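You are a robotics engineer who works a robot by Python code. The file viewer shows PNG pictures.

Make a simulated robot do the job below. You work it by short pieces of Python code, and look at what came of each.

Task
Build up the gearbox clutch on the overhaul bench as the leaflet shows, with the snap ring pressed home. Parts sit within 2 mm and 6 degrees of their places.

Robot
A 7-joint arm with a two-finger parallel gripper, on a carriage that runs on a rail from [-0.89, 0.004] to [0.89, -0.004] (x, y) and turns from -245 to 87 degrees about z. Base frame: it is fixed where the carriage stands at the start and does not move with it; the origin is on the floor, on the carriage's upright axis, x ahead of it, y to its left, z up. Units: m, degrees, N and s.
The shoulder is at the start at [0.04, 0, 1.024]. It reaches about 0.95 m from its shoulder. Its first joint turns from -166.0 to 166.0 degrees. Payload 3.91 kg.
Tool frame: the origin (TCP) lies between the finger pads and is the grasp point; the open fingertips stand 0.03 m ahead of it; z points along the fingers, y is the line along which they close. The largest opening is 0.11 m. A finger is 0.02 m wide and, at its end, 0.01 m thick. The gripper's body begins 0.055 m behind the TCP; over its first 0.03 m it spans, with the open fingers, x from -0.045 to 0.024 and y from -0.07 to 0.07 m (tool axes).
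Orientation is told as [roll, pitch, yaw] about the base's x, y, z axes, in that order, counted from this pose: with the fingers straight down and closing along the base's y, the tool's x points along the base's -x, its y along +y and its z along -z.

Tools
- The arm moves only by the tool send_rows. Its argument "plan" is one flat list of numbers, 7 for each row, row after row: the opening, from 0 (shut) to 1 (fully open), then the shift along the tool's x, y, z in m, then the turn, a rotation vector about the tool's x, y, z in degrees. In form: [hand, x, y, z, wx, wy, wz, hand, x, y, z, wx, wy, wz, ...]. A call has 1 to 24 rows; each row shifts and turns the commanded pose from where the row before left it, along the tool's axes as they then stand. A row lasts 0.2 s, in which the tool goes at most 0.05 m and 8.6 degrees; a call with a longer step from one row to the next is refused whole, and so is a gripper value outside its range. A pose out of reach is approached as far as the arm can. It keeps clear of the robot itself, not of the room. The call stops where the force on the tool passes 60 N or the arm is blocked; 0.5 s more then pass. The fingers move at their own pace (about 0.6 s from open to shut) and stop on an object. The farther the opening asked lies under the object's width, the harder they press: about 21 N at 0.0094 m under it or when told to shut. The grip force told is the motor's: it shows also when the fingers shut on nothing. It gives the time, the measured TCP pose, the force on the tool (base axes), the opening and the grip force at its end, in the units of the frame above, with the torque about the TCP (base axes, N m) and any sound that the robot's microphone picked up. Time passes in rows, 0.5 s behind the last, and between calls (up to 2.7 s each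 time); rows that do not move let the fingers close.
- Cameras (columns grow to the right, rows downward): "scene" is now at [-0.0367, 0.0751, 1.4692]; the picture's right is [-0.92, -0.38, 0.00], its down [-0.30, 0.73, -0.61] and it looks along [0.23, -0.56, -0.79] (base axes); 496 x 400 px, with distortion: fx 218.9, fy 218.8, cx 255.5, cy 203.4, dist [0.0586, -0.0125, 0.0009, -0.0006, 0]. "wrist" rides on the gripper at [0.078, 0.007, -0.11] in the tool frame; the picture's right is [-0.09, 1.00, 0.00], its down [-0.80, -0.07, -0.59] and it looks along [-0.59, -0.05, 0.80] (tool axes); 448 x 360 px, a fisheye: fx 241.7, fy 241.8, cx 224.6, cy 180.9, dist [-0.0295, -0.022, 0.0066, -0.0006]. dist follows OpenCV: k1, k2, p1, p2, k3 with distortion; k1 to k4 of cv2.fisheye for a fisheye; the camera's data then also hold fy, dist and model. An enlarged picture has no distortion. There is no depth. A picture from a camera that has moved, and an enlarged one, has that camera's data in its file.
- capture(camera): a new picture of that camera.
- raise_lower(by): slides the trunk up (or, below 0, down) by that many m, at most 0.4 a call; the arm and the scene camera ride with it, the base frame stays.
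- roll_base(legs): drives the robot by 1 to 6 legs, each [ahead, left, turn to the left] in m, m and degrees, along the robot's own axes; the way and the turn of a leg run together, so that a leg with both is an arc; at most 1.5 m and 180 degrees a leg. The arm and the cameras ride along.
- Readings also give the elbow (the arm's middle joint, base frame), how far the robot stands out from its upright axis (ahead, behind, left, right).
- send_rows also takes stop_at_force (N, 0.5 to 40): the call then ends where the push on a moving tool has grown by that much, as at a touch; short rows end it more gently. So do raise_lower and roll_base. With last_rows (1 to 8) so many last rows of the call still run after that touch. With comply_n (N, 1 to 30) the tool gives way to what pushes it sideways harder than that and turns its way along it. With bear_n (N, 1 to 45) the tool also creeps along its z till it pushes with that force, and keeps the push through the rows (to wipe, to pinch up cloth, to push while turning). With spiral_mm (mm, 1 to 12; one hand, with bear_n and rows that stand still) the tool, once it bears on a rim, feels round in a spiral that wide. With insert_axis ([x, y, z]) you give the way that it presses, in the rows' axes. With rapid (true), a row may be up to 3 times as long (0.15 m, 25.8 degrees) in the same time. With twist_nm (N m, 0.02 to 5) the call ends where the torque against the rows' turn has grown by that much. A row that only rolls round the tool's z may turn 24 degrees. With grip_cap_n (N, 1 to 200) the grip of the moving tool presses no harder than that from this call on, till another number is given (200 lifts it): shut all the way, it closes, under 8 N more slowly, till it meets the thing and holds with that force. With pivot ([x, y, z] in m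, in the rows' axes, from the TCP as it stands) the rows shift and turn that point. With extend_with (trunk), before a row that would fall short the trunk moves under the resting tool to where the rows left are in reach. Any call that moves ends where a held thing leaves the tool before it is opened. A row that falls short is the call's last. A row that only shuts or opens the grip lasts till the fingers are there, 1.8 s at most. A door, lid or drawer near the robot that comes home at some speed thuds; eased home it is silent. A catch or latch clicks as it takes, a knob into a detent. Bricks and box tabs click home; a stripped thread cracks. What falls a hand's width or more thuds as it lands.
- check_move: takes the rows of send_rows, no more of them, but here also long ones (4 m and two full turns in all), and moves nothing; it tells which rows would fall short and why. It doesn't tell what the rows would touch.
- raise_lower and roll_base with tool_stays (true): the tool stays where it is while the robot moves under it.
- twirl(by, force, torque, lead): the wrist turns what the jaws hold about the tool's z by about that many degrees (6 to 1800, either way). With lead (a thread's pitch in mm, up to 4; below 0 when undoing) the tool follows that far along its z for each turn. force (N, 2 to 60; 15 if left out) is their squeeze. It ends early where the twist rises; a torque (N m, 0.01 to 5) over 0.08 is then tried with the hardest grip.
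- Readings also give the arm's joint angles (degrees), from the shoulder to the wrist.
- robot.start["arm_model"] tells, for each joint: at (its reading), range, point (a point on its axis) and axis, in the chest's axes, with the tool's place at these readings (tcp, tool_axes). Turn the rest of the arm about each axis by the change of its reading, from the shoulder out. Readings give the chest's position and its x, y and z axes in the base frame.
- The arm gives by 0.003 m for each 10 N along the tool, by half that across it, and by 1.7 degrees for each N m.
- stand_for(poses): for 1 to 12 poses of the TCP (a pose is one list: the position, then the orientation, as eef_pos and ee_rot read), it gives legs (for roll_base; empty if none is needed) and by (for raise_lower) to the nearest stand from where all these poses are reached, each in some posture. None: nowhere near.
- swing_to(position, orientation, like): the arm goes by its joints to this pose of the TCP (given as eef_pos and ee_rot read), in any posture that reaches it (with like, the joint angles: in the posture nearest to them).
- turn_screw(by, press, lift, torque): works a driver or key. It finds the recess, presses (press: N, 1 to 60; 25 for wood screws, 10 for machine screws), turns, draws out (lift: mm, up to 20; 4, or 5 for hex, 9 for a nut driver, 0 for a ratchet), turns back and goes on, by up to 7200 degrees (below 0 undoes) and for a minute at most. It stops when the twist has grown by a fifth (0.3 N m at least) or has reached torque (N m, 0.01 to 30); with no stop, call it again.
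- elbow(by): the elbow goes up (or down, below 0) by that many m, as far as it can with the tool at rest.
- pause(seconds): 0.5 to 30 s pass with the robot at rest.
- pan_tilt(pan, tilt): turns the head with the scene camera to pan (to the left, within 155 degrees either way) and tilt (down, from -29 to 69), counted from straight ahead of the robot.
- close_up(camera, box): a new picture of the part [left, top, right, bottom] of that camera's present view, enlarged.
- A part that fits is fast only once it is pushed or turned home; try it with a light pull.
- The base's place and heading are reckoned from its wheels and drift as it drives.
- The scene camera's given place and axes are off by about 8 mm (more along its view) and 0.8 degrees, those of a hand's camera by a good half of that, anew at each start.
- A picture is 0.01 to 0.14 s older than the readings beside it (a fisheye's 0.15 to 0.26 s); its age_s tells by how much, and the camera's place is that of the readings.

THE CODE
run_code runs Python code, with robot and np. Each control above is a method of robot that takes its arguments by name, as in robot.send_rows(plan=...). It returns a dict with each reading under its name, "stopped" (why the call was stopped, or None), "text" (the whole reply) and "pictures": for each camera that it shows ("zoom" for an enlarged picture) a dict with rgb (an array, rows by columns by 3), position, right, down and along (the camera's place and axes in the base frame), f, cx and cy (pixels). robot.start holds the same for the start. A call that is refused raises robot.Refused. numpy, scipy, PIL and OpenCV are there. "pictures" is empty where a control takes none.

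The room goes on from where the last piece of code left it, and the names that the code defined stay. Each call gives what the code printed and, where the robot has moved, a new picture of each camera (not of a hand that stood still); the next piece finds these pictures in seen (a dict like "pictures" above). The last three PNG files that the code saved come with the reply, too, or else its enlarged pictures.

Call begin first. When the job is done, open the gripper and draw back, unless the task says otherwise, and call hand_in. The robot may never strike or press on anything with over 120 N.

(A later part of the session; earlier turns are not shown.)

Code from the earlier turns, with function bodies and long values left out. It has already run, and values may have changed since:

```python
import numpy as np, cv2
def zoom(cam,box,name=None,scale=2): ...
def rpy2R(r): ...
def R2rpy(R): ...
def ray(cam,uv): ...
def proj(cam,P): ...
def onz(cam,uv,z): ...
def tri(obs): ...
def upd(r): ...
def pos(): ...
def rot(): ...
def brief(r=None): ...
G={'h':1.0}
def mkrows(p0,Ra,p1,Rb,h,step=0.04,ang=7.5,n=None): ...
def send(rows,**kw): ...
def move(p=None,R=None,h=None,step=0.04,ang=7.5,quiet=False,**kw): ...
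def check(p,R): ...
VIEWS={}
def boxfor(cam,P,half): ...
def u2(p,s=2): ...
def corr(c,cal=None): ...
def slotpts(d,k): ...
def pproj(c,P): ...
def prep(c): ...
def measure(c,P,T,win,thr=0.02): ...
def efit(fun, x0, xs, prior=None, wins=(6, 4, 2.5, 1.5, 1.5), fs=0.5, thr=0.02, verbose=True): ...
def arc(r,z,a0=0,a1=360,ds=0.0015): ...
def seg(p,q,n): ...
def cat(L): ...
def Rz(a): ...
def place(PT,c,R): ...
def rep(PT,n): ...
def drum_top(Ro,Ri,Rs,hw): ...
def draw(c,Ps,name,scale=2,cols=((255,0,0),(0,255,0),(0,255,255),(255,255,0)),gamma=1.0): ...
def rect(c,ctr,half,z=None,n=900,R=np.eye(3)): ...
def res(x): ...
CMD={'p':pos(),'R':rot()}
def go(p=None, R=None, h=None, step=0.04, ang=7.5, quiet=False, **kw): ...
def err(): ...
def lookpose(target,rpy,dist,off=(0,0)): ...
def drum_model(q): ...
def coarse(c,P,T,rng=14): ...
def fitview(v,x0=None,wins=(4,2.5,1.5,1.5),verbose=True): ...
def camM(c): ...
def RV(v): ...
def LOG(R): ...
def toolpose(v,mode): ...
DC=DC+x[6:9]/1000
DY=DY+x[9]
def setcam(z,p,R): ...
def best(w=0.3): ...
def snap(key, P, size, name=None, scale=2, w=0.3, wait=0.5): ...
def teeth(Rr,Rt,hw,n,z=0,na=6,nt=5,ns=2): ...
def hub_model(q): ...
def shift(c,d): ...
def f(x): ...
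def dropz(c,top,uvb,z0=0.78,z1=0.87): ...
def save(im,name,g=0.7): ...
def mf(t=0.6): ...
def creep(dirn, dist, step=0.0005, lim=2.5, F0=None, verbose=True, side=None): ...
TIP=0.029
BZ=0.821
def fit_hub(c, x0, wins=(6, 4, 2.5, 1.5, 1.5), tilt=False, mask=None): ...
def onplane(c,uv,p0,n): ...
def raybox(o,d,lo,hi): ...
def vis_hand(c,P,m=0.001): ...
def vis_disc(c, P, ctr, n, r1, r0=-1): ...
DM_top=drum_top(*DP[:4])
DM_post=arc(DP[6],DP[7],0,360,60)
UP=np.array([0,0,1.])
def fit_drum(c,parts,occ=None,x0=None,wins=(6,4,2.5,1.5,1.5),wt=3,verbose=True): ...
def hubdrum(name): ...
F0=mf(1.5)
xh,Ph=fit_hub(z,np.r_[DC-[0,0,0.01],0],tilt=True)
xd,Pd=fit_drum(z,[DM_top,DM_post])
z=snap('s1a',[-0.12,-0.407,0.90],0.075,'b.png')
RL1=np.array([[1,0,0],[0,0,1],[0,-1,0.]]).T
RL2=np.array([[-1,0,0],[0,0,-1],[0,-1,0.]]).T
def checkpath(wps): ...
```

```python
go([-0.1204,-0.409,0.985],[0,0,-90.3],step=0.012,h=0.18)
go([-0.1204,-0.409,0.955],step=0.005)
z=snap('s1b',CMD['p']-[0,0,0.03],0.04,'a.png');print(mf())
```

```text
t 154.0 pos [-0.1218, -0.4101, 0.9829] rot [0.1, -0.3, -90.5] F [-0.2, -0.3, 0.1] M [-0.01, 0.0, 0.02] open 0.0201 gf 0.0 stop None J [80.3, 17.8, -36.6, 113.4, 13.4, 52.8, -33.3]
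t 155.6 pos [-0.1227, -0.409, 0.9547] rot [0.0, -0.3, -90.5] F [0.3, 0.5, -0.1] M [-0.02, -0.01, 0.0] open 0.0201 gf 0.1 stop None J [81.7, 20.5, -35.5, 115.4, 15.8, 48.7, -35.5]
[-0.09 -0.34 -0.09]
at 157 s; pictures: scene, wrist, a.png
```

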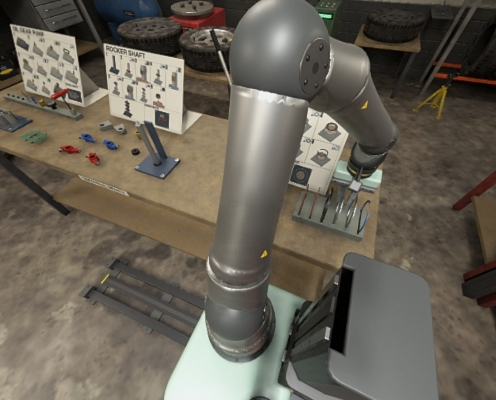

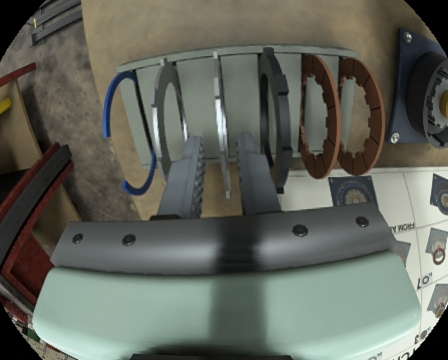

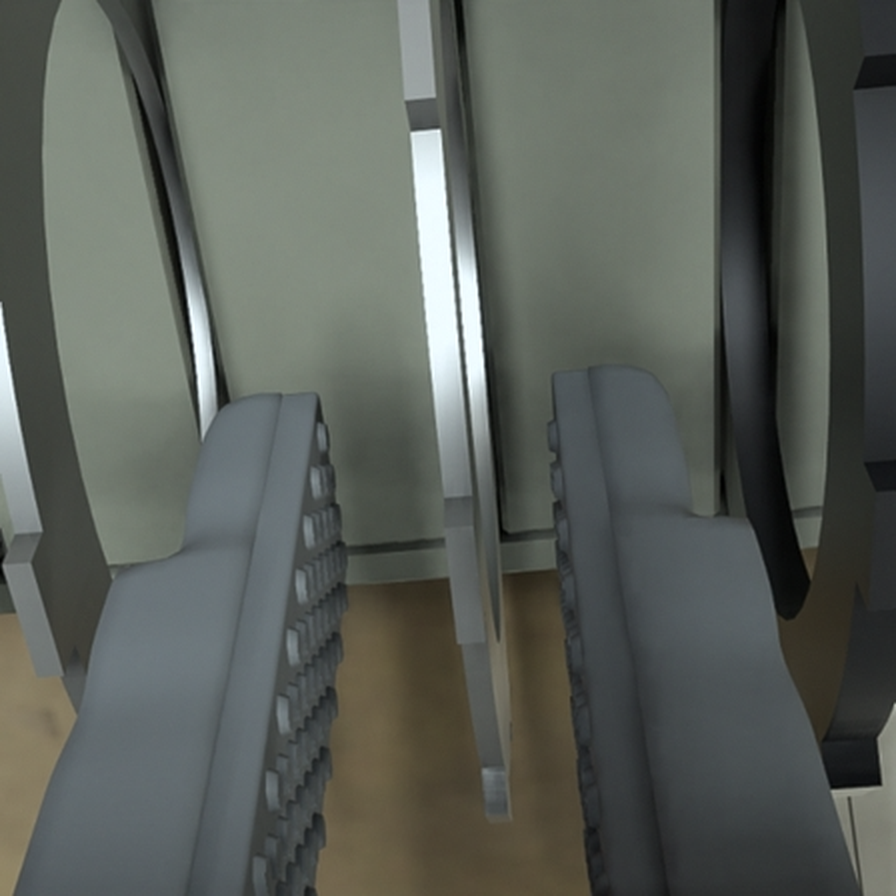

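```python
q=onz(z,u2([(445,528),(472,526),(457,643),(482,642)]),0.945);print(q,(q-z['tp'])@z['tR'])
off=((q-z['tp'])@z['tR']).mean(0);print(off)
go(CMD['p']+[off[1]*0.8,0,0],quiet=True)
go(h=0.07,quiet=True);print(mf())
go(h=0.0);print(mf())
z=snap('s1c',CMD['p']-[0,0,0.03],0.06,'a.png')
```

```text
[[-0.1205 -0.4032  0.945 ]
 [-0.1183 -0.4033  0.945 ]
 [-0.1207 -0.4151  0.945 ]
 [-0.1185 -0.4152  0.945 ]] [[ 0.0057  0.0005  0.0099]
 [ 0.0057  0.0028  0.0099]
 [-0.0061  0.0004  0.01  ]
 [-0.0062  0.0026  0.01  ]]
[-0.0002  0.0016  0.0099]
[-0.47  0.11  0.14]
t 159.1 pos [-0.1203, -0.4081, 0.9543] rot [0.0, -0.3, -90.5] F [-0.3, 0.0, -0.5] M [0.02, -0.03, 0.02] open 0.0021 gf 20.9 stop None J [81.4, 20.4, -35.5, 115.5, 15.7, 48.6, -35.3]
[ 0.1   0.11 -0.07]
at 160 s; pictures: scene, wrist, a.png
```

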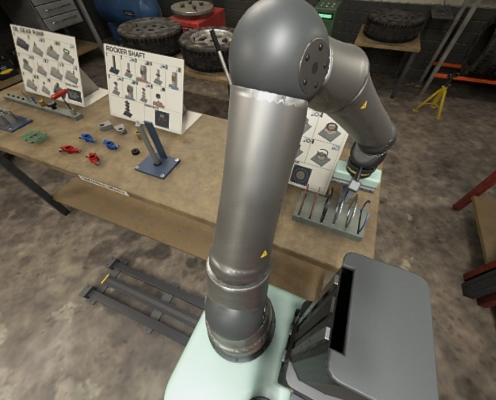

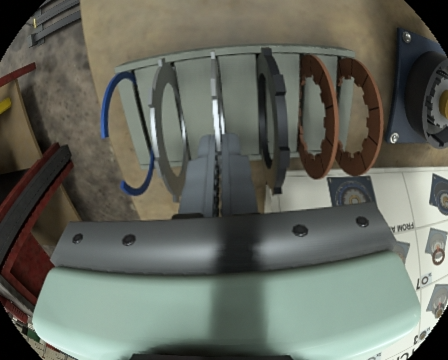

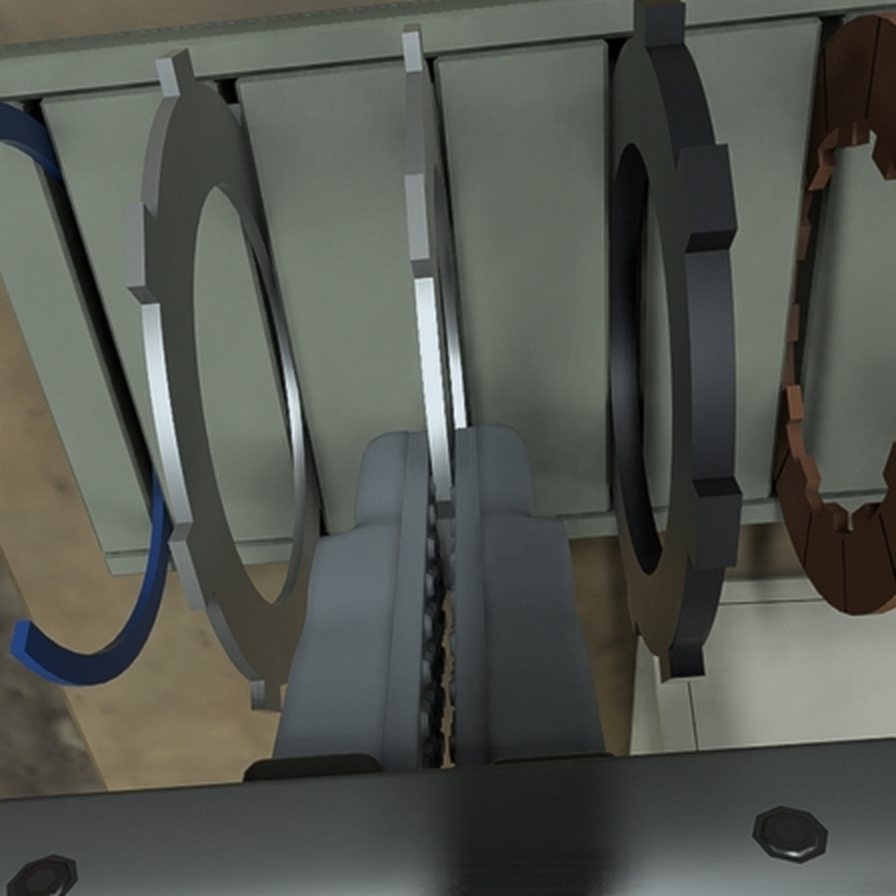

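```python
go(CMD['p']+[0,0,0.006],step=0.002);print(mf())
go(CMD['p']+[0,0,0.03],step=0.005);print(mf())
go([CMD['p'][0],CMD['p'][1],1.10],step=0.02);print(mf())
```

```text
t 161.5 pos [-0.1197, -0.4087, 0.9597] rot [0.0, -0.3, -90.5] F [-0.7, 0.3, -1.0] M [0.01, -0.01, 0.01] open 0.0021 gf 21.0 stop None J [81.1, 19.8, -35.7, 115.2, 15.2, 49.4, -34.9]
[ 0.16 -0.04 -0.71]
t 163.8 pos [-0.119, -0.4079, 0.9896] rot [0.0, -0.3, -90.5] F [0.2, 0.7, -0.3] M [-0.01, 0.03, 0.02] open 0.0021 gf 21.4 stop None J [79.8, 17.0, -36.9, 113.2, 12.8, 53.6, -32.7]
[-0.07 -0.21 -0.84]
t 166.1 pos [-0.1211, -0.4078, 1.0983] rot [0.0, -0.3, -90.5] F [-0.4, -0.7, -0.7] M [0.03, 0.0, -0.01] open 0.0021 gf 21.1 stop None J [76.6, 9.6, -39.1, 102.9, 6.5, 69.5, -27.2]
[ 0.27 -0.2  -1.12]
at 167 s; pictures: scene, wrist
```

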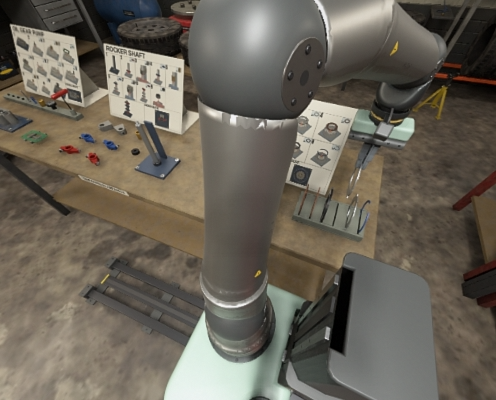

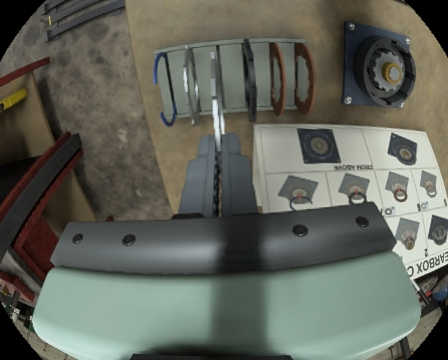

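```python
go([0.38,-0.30,1.08],[0,0,-90],step=0.03)
z=snap('edge',[0.40,-0.28,BZ],0.13,'a.png')
go([0.40,-0.21,0.98],RL2,step=0.02,ang=6);print(mf())
```

```text
t 170.7 pos [0.3774, -0.2999, 1.0795] rot [-0.3, 0.0, -89.9] F [-0.3, 0.4, -0.8] M [0.02, 0.02, 0.01] open 0.0021 gf 20.7 stop None J [39.9, 10.5, -2.0, 102.5, 0.2, 67.0, 48.0]
t 175.6 pos [0.3989, -0.2109, 0.9798] rot [-90.0, 0.0, -0.1] F [-0.5, -0.3, -0.8] M [0.07, 0.0, -0.02] open 0.0021 gf 20.8 stop None J [0.4, 33.2, -0.4, 133.6, -90.8, 89.6, 76.8]
[ 0.11  0.03 -0.86]
at 176 s; pictures: scene, wrist, a.png
```

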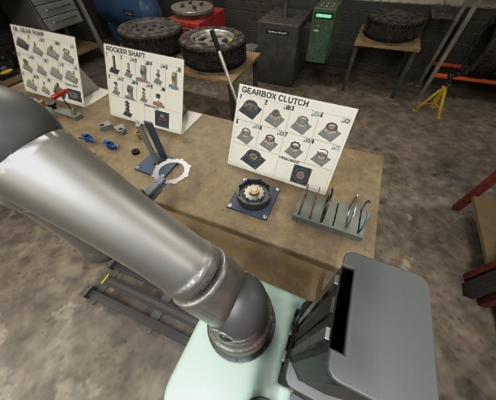

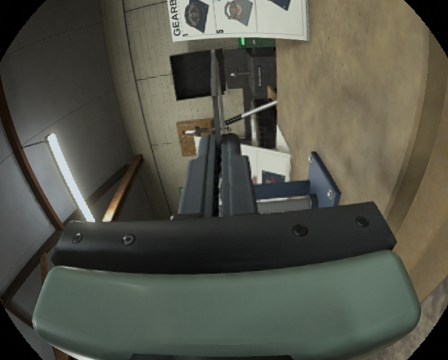

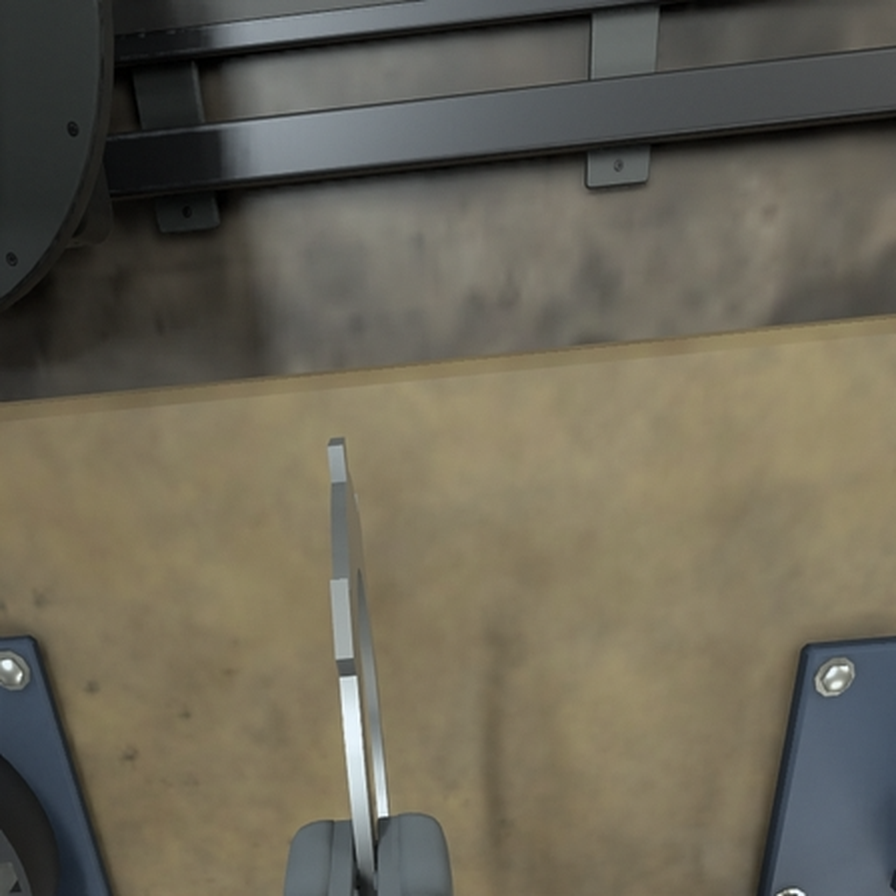

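```python
e=onz(z,u2([(0,420),(450,375),(896,328)]),BZ);print(e)
EY=e[1,1]
go([0.40,EY+0.005+TIP,0.86],RL2,step=0.015)
go([0.40,EY+0.005+TIP,0.836],RL2,step=0.005)
z=snap('lay0',CMD['p']+[0,-0.04,0],0.05,'a.png');print(mf())
sc=robot.capture(camera='scene')['pictures']['scene'];uv=proj(sc,CMD['p']+[0,-0.05,0])[0]
zoom('scene',[int(uv[0]-40),int(uv[1]-32),int(uv[0]+40),int(uv[1]+32)],'b.png');
```

```text
[[ 0.2574 -0.2421  0.821 ]
 [ 0.4092 -0.2427  0.821 ]
 [ 0.5534 -0.2425  0.821 ]]
t 178.3 pos [0.3994, -0.209, 0.8593] rot [-90.0, -0.1, -0.1] F [0.5, 0.3, -1.7] M [0.04, 0.01, 0.03] open 0.0021 gf 21.3 stop None J [0.6, 53.4, -0.1, 127.6, -90.7, 89.9, 91.1]
t 179.6 pos [0.3977, -0.2095, 0.8351] rot [-90.0, 0.0, -0.1] F [-0.3, -0.3, -0.6] M [0.05, 0.0, 0.02] open 0.0021 gf 20.6 stop None J [0.4, 57.4, -0.3, 125.7, -90.6, 89.7, 93.1]
[ 0.04  0.04 -1.05]
at 181 s; pictures: scene, wrist, a.png, b.png
```

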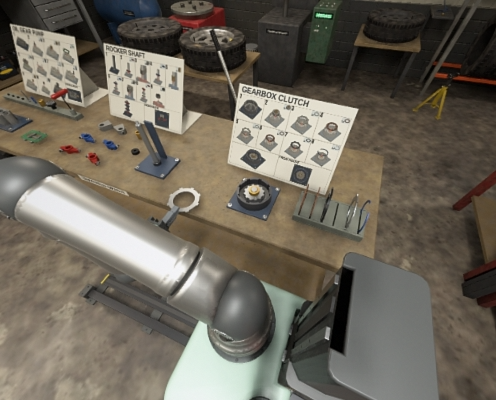

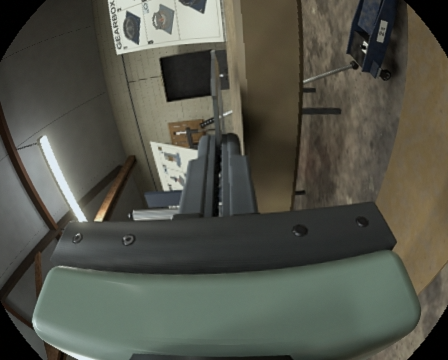

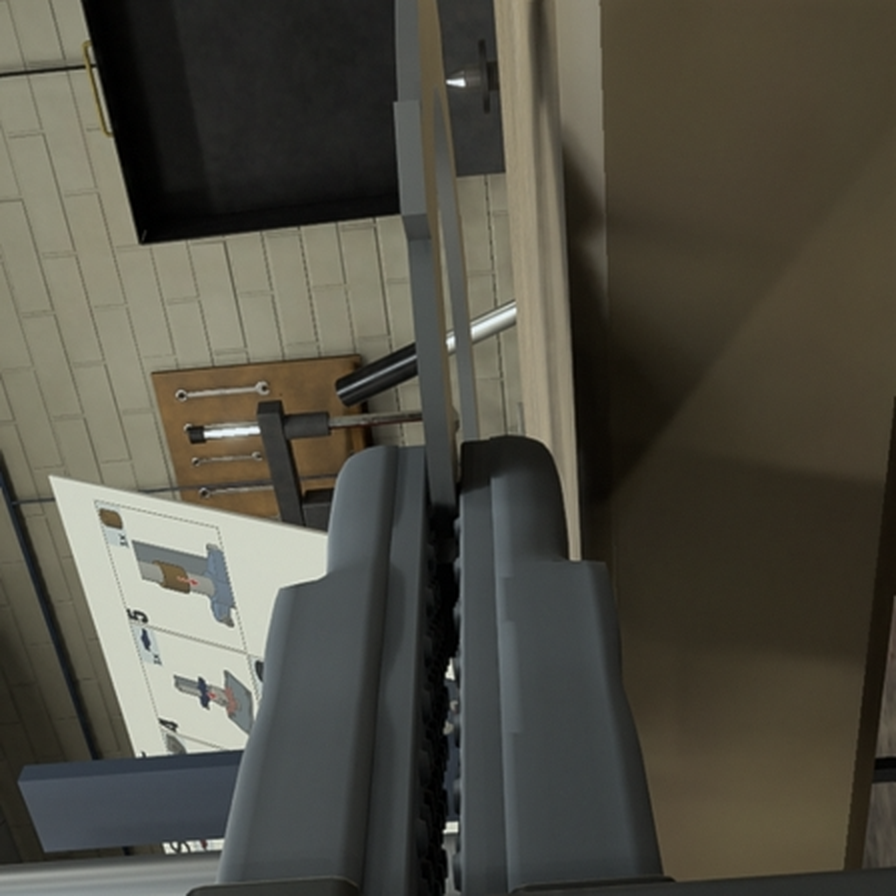

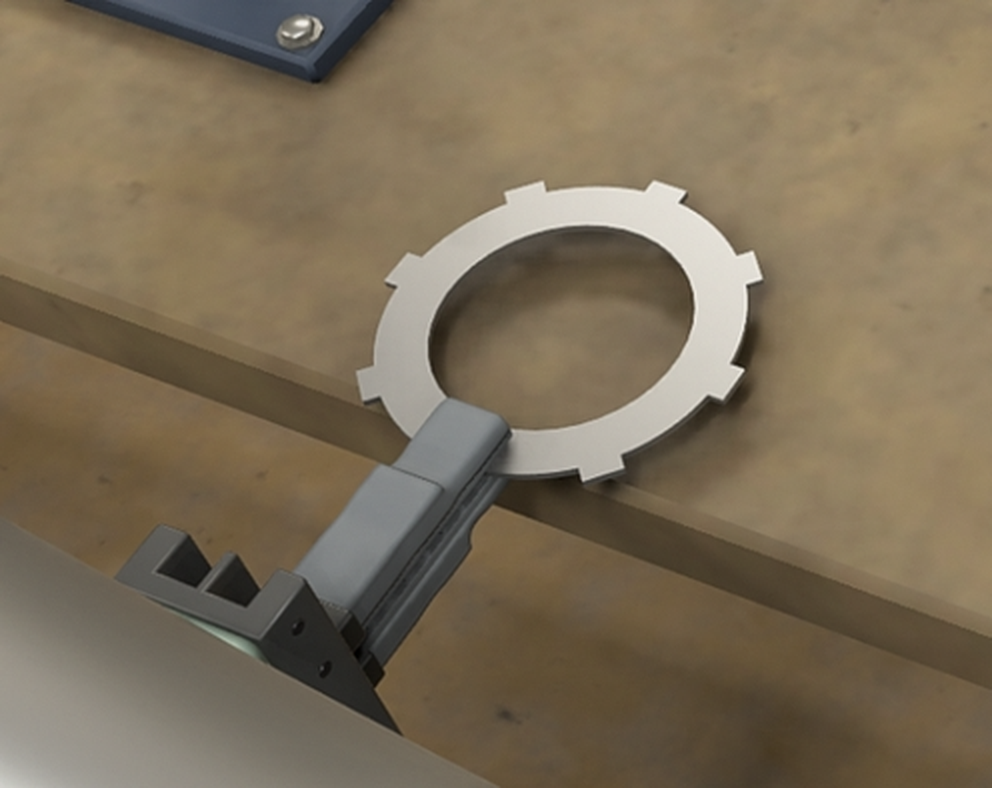

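```python
def lineYZ(obs):
    A=[];b=[]
    for c,uv in obs:
        d=ray(c,uv)[0];n=np.array([d[2],-d[1]]);n/=np.linalg.norm(n);A.append(n);b.append(n@c['position'][1:])
    return np.linalg.lstsq(np.array(A),np.array(b),rcond=None)[0]
E=VIEWS['edge'];L0=VIEWS['lay0']
print(lineYZ([(E,u2((450,375))),(L0,u2((570,300)))]),lineYZ([(E,u2((450,358))),(L0,u2((607,300)))]))
print(onplane(L0,u2([(880,530)]),[0,-0.238,0],[0,1,0]))
```

```text
[-0.2427  0.8208] [-0.2382  0.8172]
[[ 0.4051 -0.238   0.7856]]
at 181 s; pictures: none, as the robot has not moved
```

```python
FY=-0.238
go([0.40,FY+0.003+TIP,0.828],RL2,step=0.003)
F0=mf(1.5);print(F0)
lg=creep([0,0,-1],0.008,step=0.0005,lim=1.0,F0=F0,side=3)
z=snap('lay1',CMD['p']+[0,-0.04,0],0.05,'a.png')
```

```text
t 181.6 pos [0.3989, -0.2063, 0.826] rot [-90.0, -0.1, -0.1] F [0.3, -0.2, -1.3] M [0.07, -0.04, 0.0] open 0.0021 gf 21.1 stop None J [0.1, 58.7, -0.2, 125.0, -90.2, 89.8, 93.8]
[-0.14 -0.01 -1.17]
[[ 400.   -206.    825.      0.38    0.12    0.58    0.08    0.      0.01]
 [ 400.   -206.    824.5     0.15    0.13    0.46    0.06   -0.01   -0.03]
 [ 400.   -206.    824.      0.13    0.      0.38    0.02   -0.03   -0.02]
 [ 400.   -206.    823.5     0.33    0.08    0.16    0.06    0.01   -0.01]
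 [ 400.   -206.    823.      0.48    0.17    0.63    0.05    0.01   -0.05]
 [ 400.   -206.    822.5    -0.09    0.      0.38    0.07    0.     -0.03]
 [ 400.   -206.    822.      0.13    0.01    0.3     0.03   -0.05   -0.01]
 [ 400.   -206.    821.5    -0.07   -0.02    2.86   -0.03   -0.05    0.01]]
at 198 s; pictures: scene, wrist, a.png
```

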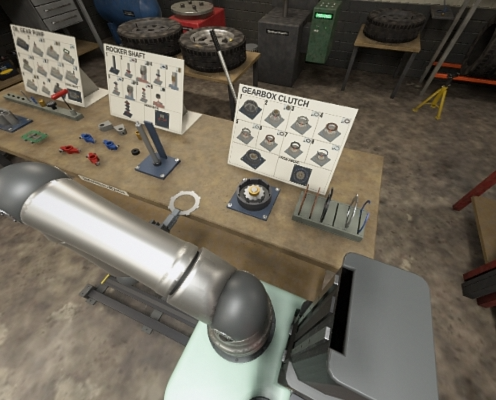

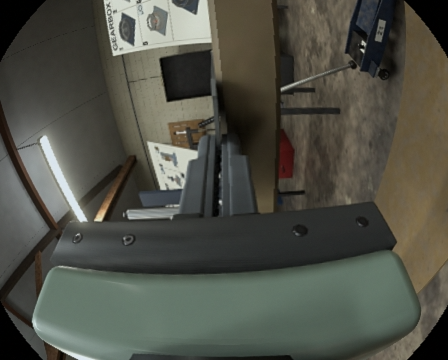

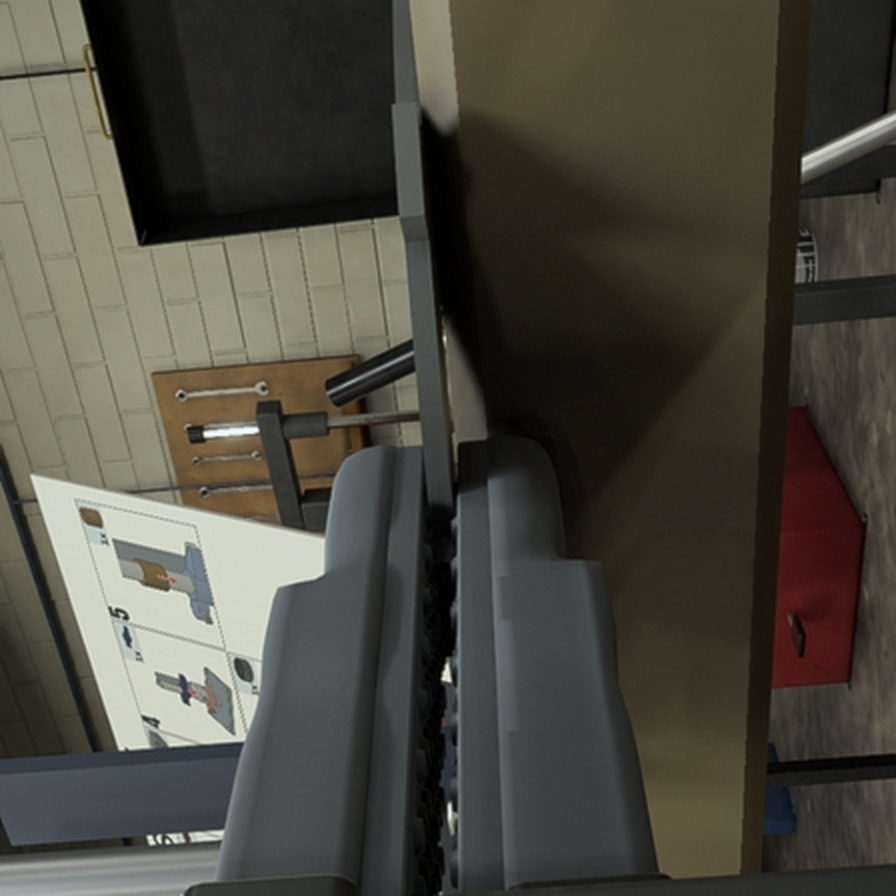

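```python
def leave_lay():
    go(h=0.16,quiet=True)
    go(CMD['p']+[0,0.03,0],step=0.006,quiet=True)
    go(CMD['p']+[0,0.0,0.13],step=0.025,quiet=True)
    go([0.40,-0.27,0.98],[0,0,-90],step=0.03,h=1.0)
go(CMD['p']+[0,0,0.0005],quiet=True)
leave_lay()
PC=np.array([0.40,FY+0.003-0.040,BZ+0.0024])
z=snap('p0',PC,0.075,'a.png')
```

```text
t 205.4 pos [0.3995, -0.2713, 0.9789] rot [-0.1, 0.0, -90.2] F [0.8, -0.4, -0.6] M [-0.04, 0.02, -0.01] open 0.11 gf 0.1 stop None J [44.7, 16.7, 8.8, 111.8, -3.3, 51.8, 56.0]
at 206 s; pictures: scene, wrist, a.png
```

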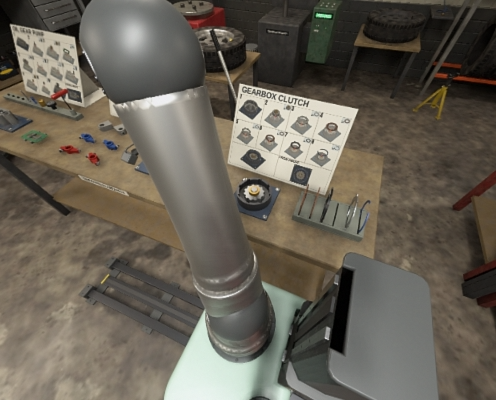

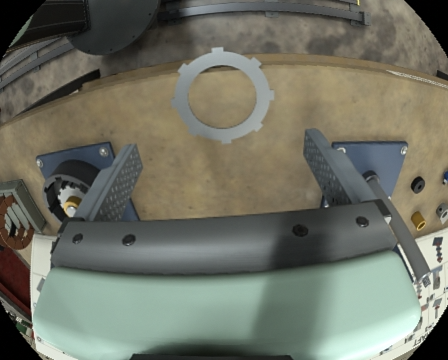

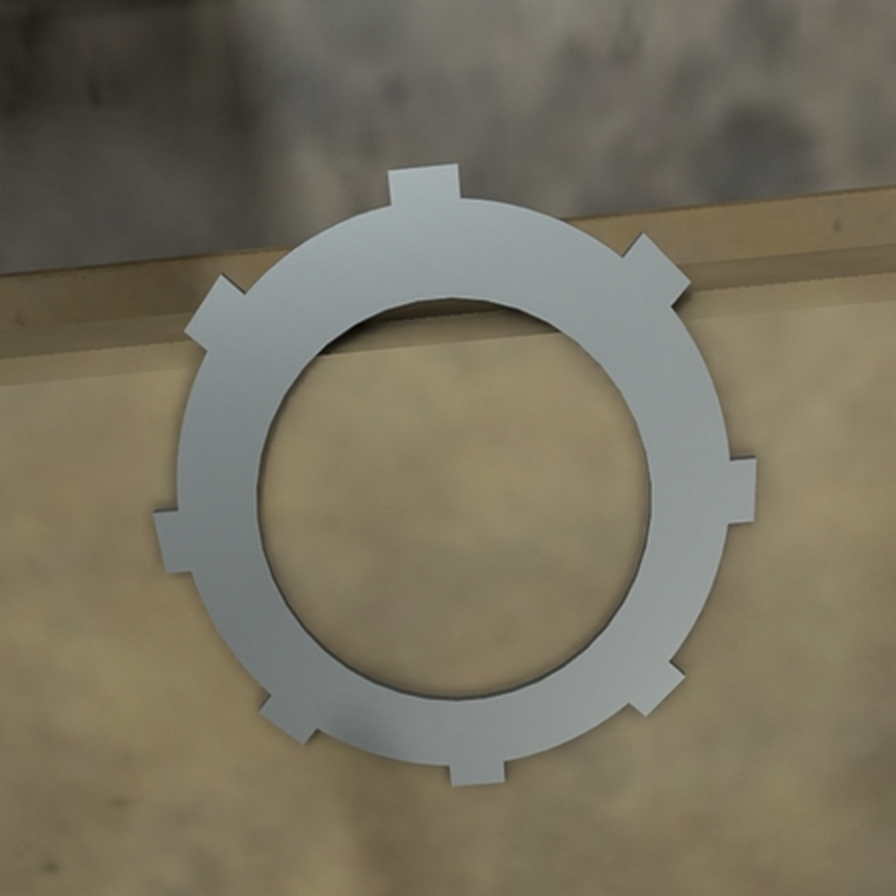

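```python
def rev(PT): return PT[0],-PT[1]
def outline(Rr,Rt,hw,n,na=14,nt=7,ns=4):
    a=np.degrees(np.arcsin(hw/Rr))+0.8;r0=np.sqrt(Rr**2-hw**2)
    return rep(cat([arc(Rr,0,a,360/n-a,na),seg([Rt,-hw,0],[Rt,hw,0],nt),seg([Rt,hw,0],[r0,hw,0],ns),seg([r0,-hw,0],[Rt,-hw,0],ns)]),n)
def steel_model(q): return cat([outline(q[0],q[1],q[2],8),rev(arc(q[3],0,0,360,110))])
def wallmask(c,P,T,th,R=np.eye(3),lo=0.35,hi=4.0):
    n=np.cross(T,R[:,2]);facing=((c['position']-P)*n).sum(1)>0
    uv=pproj(c,P);t=pproj(c,P+T*1e-4)-uv;t/=np.linalg.norm(t,axis=1,keepdims=True)
    d=pproj(c,P-R[:,2]*th)-uv;w=np.abs(d[:,0]*t[:,1]-d[:,1]*t[:,0])
    return ~(facing&(w>lo)&(w<hi))
def xR(x): return RV([x[4],x[5],0])@Rz(x[3])
def fit_part(c,M,th,x0,wins=(6,4,2.5,1.5,1.2),wt=30,occ=None,verbose=True,zfix=None):
    x0=np.r_[x0,0,0][:6] if len(x0)==4 else np.array(x0,float)
    def f(x):
        R=xR(x);P,T=place(M,x[:3],R);return [(c,P,T,mask)]
    x=x0
    for ws in (wins[:2],wins[2:]):
        R=xR(x);P,T=place(M,x[:3],R);mask=vis_hand(c,P)&wallmask(c,P,T,th,R)
        if occ: mask&=occ(P)
        x=efit(f,x,[1e-3]*3+[1]*3,prior=lambda x:np.r_[(x[4:6]-x0[4:6])*wt,0 if zfix is None else (x[2]-zfix)*1e5],wins=ws,verbose=verbose and ws is not wins[:2] and ws[-1]==wins[-1])
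    return x,f(x)[0][1][mask]
SQ=np.array([0.054,0.059,0.006,0.0385]);TS=0.0024
c0=onz(z,u2((454,500)),BZ+TS)[0]
x,P=fit_part(z,steel_model(SQ),TS,np.r_[PC[0],PC[1],BZ+TS,0],wins=(10,6,4,2,1.5),zfix=BZ+TS);print(x)
M=steel_model(SQ);P,T=place(M,x[:3],xR(x));mask=wallmask(z,P,T,TS)
y=efit(lambda y:[(z,*place(steel_model(y[3:]),[y[0],y[1],BZ+TS],Rz(y[2])),mask)],np.r_[x[:2],x[3],SQ],[1e-3,1e-3,1]+[1e-3]*4,wins=(3,2,1.2));print(y[:3],y[3:]*1000)
draw(z,[place(steel_model(y[3:]),[y[0],y[1],BZ+TS],Rz(y[2]))[0][mask]],'a.png');
```

```text
edges 221 of 342 med|e| 0.66 inl 0.52
[ 0.4003 -0.2747  0.8234 -0.1876 -0.0121  0.0016]
edges 221 of 342 med|e| 0.06 inl 1.0
[ 0.4003 -0.2749 -0.1915] [54.3712 59.1891  6.0311 38.8261]
at 206 s; pictures: a.png
```

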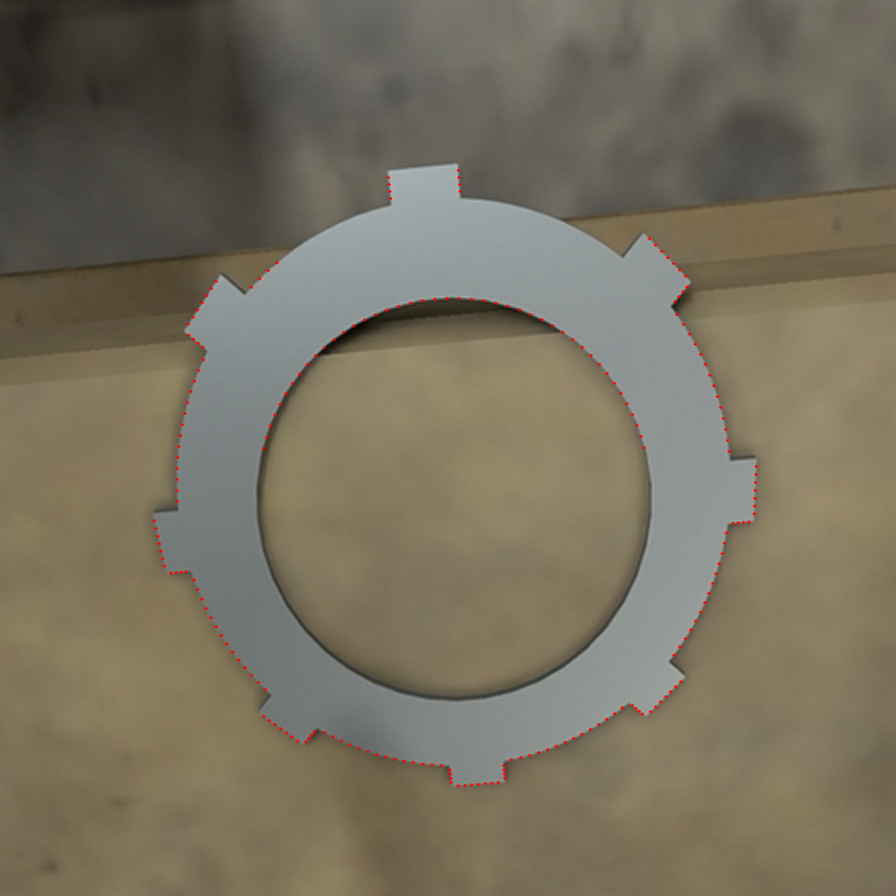

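```python
SQ=y[3:].copy();SM=steel_model(SQ);xp=np.r_[y[0],y[1],BZ+TS,y[2],0,0]
def pinch_pose(xp,phi,rg):
    a=xp[3]+phi;e=np.array([np.cos(np.radians(a)),np.sin(np.radians(a)),0])
    return xp[:3]*[1,1,0]+e*rg,[0,0,-90+a]
RG=0.04595
p,rpy=pinch_pose(xp,-22.5,RG)
go(p+[0,0,0.89],rpy,h=0.25,step=0.025)
go(p+[0,0,0.858],rpy,step=0.008)
z=snap('p1',xp[:3],0.075)
xp,P=fit_part(z,SM,TS,xp);print(xp);draw(z,[P],'a.png')
p,rpy=pinch_pose(xp,-22.5,RG);print((p-z['tp'])*1000,rpy,R2rpy(z['tR']))
```

```text
t 207.3 pos [0.4409, -0.295, 0.8891] rot [0.0, -0.1, -112.6] F [0.6, -0.7, -0.3] M [-0.04, -0.02, 0.0] open 0.0275 gf 0.0 stop None J [38.3, 30.6, 2.6, 106.7, -2.1, 42.9, 78.0]
t 208.6 pos [0.4414, -0.2936, 0.8576] rot [-0.1, 0.0, -113.1] F [-0.4, -0.6, 0.7] M [0.02, 0.0, 0.02] open 0.0275 gf 0.1 stop None J [37.8, 33.8, 2.0, 107.4, -2.0, 39.0, 78.5]
edges 167 of 342 med|e| 0.069 inl 1.0
[ 0.4005 -0.2751  0.8233 -0.1081  0.002  -0.0038]
[   0.628     0.1987 -857.97  ] [0, 0, np.float64(-112.60807226278868)] [  -0.05      0.0001 -112.8957]
at 209 s; pictures: scene, wrist, a.png
```

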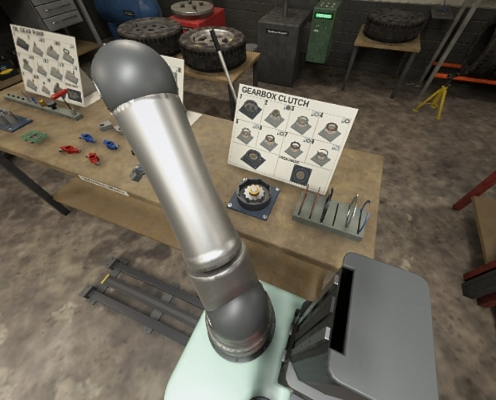

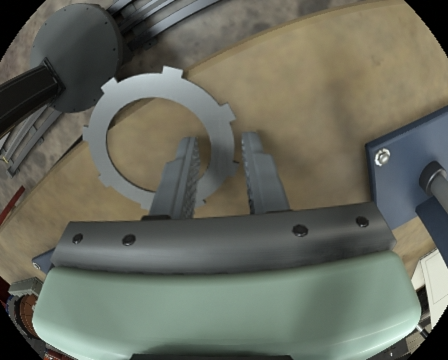

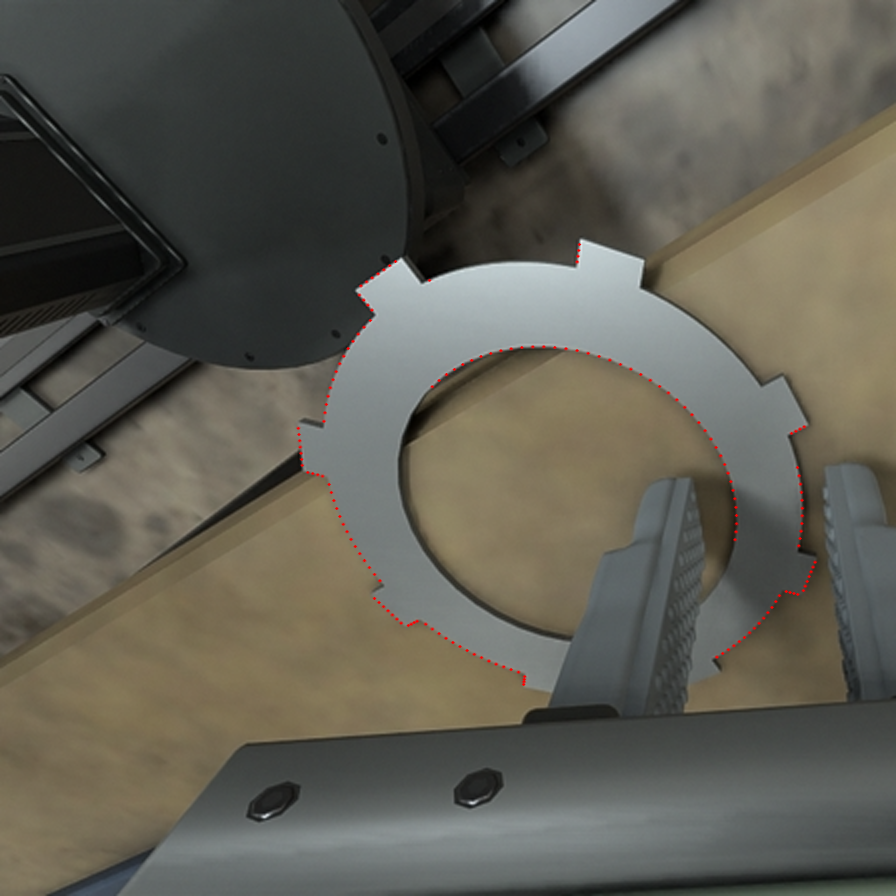

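```python
go(CMD['p']+[0.0005,0.0002,-0.006],step=0.002,quiet=True)
F0=mf(1.5)
lg=creep([0,0,-1],0.004,step=0.0004,lim=1.5,F0=F0)
zc=CMD['p'][2]+lg[-1,5]/5500;print('contact',zc)
go([CMD['p'][0],CMD['p'][1],zc+0.0003],quiet=True);print(mf()-F0)
go(h=0.18,quiet=True);go(h=0.0);print(mf()-F0)
go(CMD['p']+[0,0,0.006],step=0.002);print(mf()-F0)
def inhand(z,x): return z['tR'].T@(x[:3]-z['tp']), z['tR'].T@xR(x)
def fromhand(p,R,ih):
    Rw=R@ih[1];n=Rw[:,2];ax=np.cross(UP,n);s=np.linalg.norm(ax);rv=np.degrees(np.arcsin(s))*ax/max(s,1e-12)
    Y=RV(rv).T@Rw;return np.r_[p+R@ih[0],np.degrees(np.arctan2(Y[1,0],Y[0,0])),rv[:2]]
z=snap('p2',xp[:3],0.075)
x2,P=fit_part(z,SM,TS,xp+[0,0,0.006,0,0,0],wt=0.2);print(x2);IH=inhand(z,x2);print(IH[0]);draw(z,[P],'a.png');
```

```text
[[ 443.17 -292.44  851.6    -0.16    0.03    0.01    0.01    0.01    0.01]
 [ 443.17 -292.44  851.2     0.07   -0.11   -0.17    0.     -0.01   -0.01]
 [ 443.17 -292.44  850.8     0.     -0.46    0.34    0.     -0.03   -0.03]
 [ 443.17 -292.44  850.4     0.24   -0.26    0.63    0.01    0.      0.01]
 [ 443.17 -292.44  850.      0.03   -0.02    0.58    0.02    0.      0.  ]
 [ 443.17 -292.44  849.6    -0.39   -0.18    2.47    0.02   -0.04   -0.01]]
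contact 0.8500490909090912
[-0.07 -0.4   2.2 ]
t 220.4 pos [0.4415, -0.2926, 0.8496] rot [0.1, 0.0, -113.0] F [0.1, -0.6, 3.4] M [0.04, -0.04, 0.06] open 0.0155 gf 21.4 stop None J [37.7, 34.6, 2.0, 107.5, -1.8, 37.9, 78.4]
[-0.16 -0.14  3.08]
t 222.1 pos [0.4418, -0.2918, 0.8548] rot [0.1, 0.0, -113.1] F [0.7, -0.2, -0.7] M [-0.02, -0.03, 0.02] open 0.0154 gf 20.9 stop None J [38.8, 33.9, 3.4, 107.5, -3.1, 38.6, 79.5]
[ 0.22 -0.13 -0.77]
edges 129 of 342 med|e| 0.076 inl 1.0
[ 0.4003 -0.274   0.8286 -1.0651  0.0271 -0.1223]
[ 0.0003 -0.0462  0.0272]
at 223 s; pictures: scene, wrist, a.png
```

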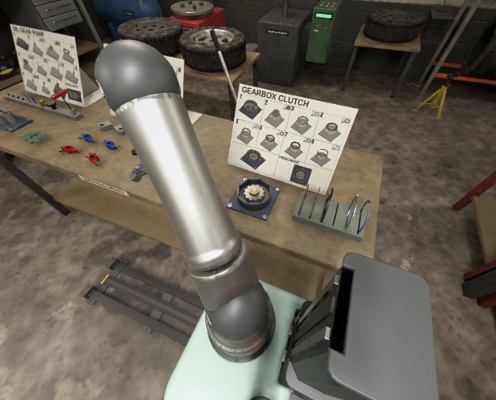

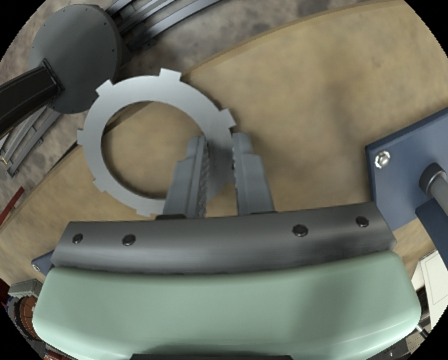

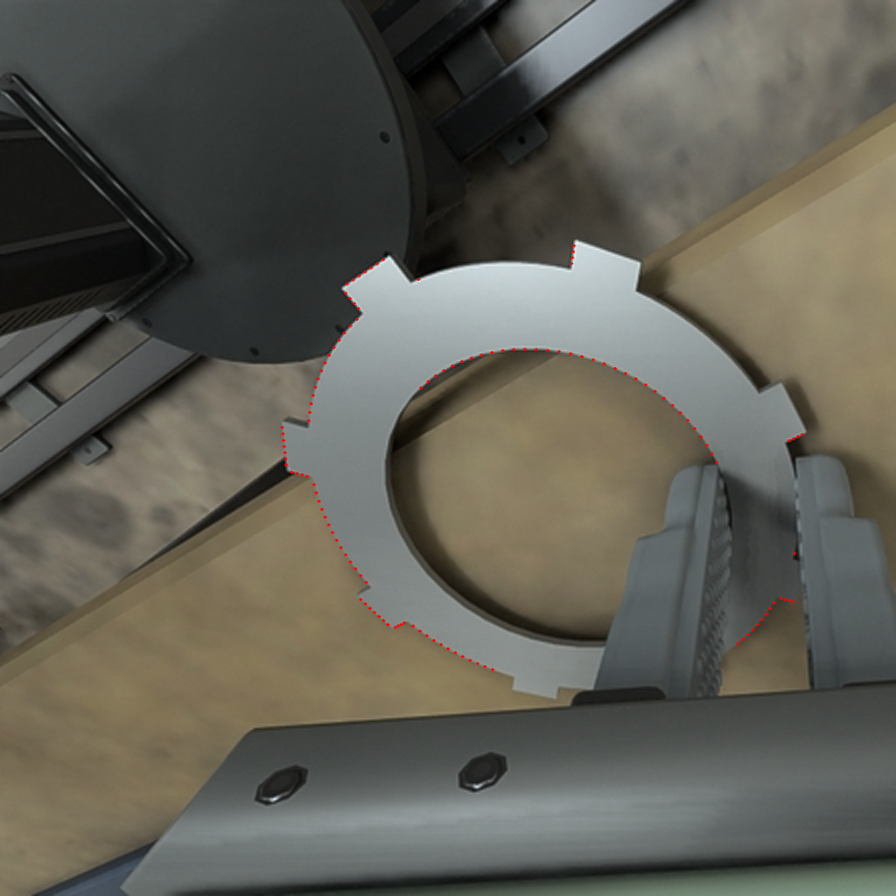

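```python
def toolfor(IH,ctr,yaw,tilt=(0,0)):
    Rw=RV([tilt[0],tilt[1],0])@Rz(yaw);R=Rw@IH[1].T;return np.array(ctr)-R@IH[0],R
def both(M,th,rout,rin,name=None,size=0.078,verbose=False,hub=False):
    global IH
    z=snap('both',DC+[0,0,0.003],size)
    x0=fromhand(z['tp'],z['tR'],IH)
    xp,Pp=fit_part(z,M,th,x0,wt=0.3,wins=(4,3,2,1.2,1.2),verbose=verbose)
    n=xR(xp)[:,2]
    occ=lambda P:vis_disc(z,P,xp[:3],n,rout,rin)&vis_disc(z,P,xp[:3]-n*th,n,rout,rin)
    xd,Pd=fit_drum(z,[DM_top,DM_post],occ,wins=(4,3,2,1.2,1.2),wt=5,verbose=verbose)
    IH=inhand(z,xp)
    if name: draw(z,[Pp,Pd],name,gamma=0.7)
    d=np.r_[(xp[:3]-xd[:3])*1000,(xp[3]-xd[3]+22.5)%45-22.5,xp[4:6]-xd[4:6]]
    print('rel',d.round(2),'inhand',(IH[0]*1000).round(2),'drum',((xd[:3]-DC)*1000).round(2),xd[3:].round(2))
    return d,xp,xd,z
go([CMD['p'][0],CMD['p'][1],0.93],step=0.015,quiet=True)
p,R=toolfor(IH,DC+[0,0,0.035],DY);print(p,R2rpy(R))
go(p,R,step=0.02)
p,R=toolfor(IH,DC+[0,0,0.005+TS],DY)
go(p,R,step=0.005)
d,xp,xd,z=both(SM,TS,0.0605,0.037,'a.png',verbose=True)
```

```text
[ 0.2115 -0.4082  0.9303] [  -0.0522   -0.0725 -112.0234]
t 227.7 pos [0.2107, -0.4097, 0.9307] rot [0.0, -0.1, -112.4] F [-0.7, -0.1, -0.6] M [-0.03, -0.05, 0.01] open 0.0154 gf 20.7 stop None J [65.3, 20.0, -2.4, 116.1, 0.9, 43.8, 44.2]
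t 229.2 pos [0.2113, -0.4082, 0.9019] rot [-0.1, -0.1, -112.4] F [-0.4, 0.1, -0.1] M [-0.04, -0.03, -0.02] open 0.0154 gf 21.4 stop None J [65.1, 22.9, -2.6, 117.3, 1.3, 39.7, 44.1]
edges 129 of 342 med|e| 0.05 inl 0.99
edges 126 of 424 med|e| 0.115 inl 0.99
rel [-0.49 -0.2   6.15 -0.64 -0.07 -0.02] inhand [  0.41 -46.18  27.16] drum [0.54 0.43 1.12] [ 0.18 -0.01  0.03]
at 230 s; pictures: scene, wrist, a.png
```

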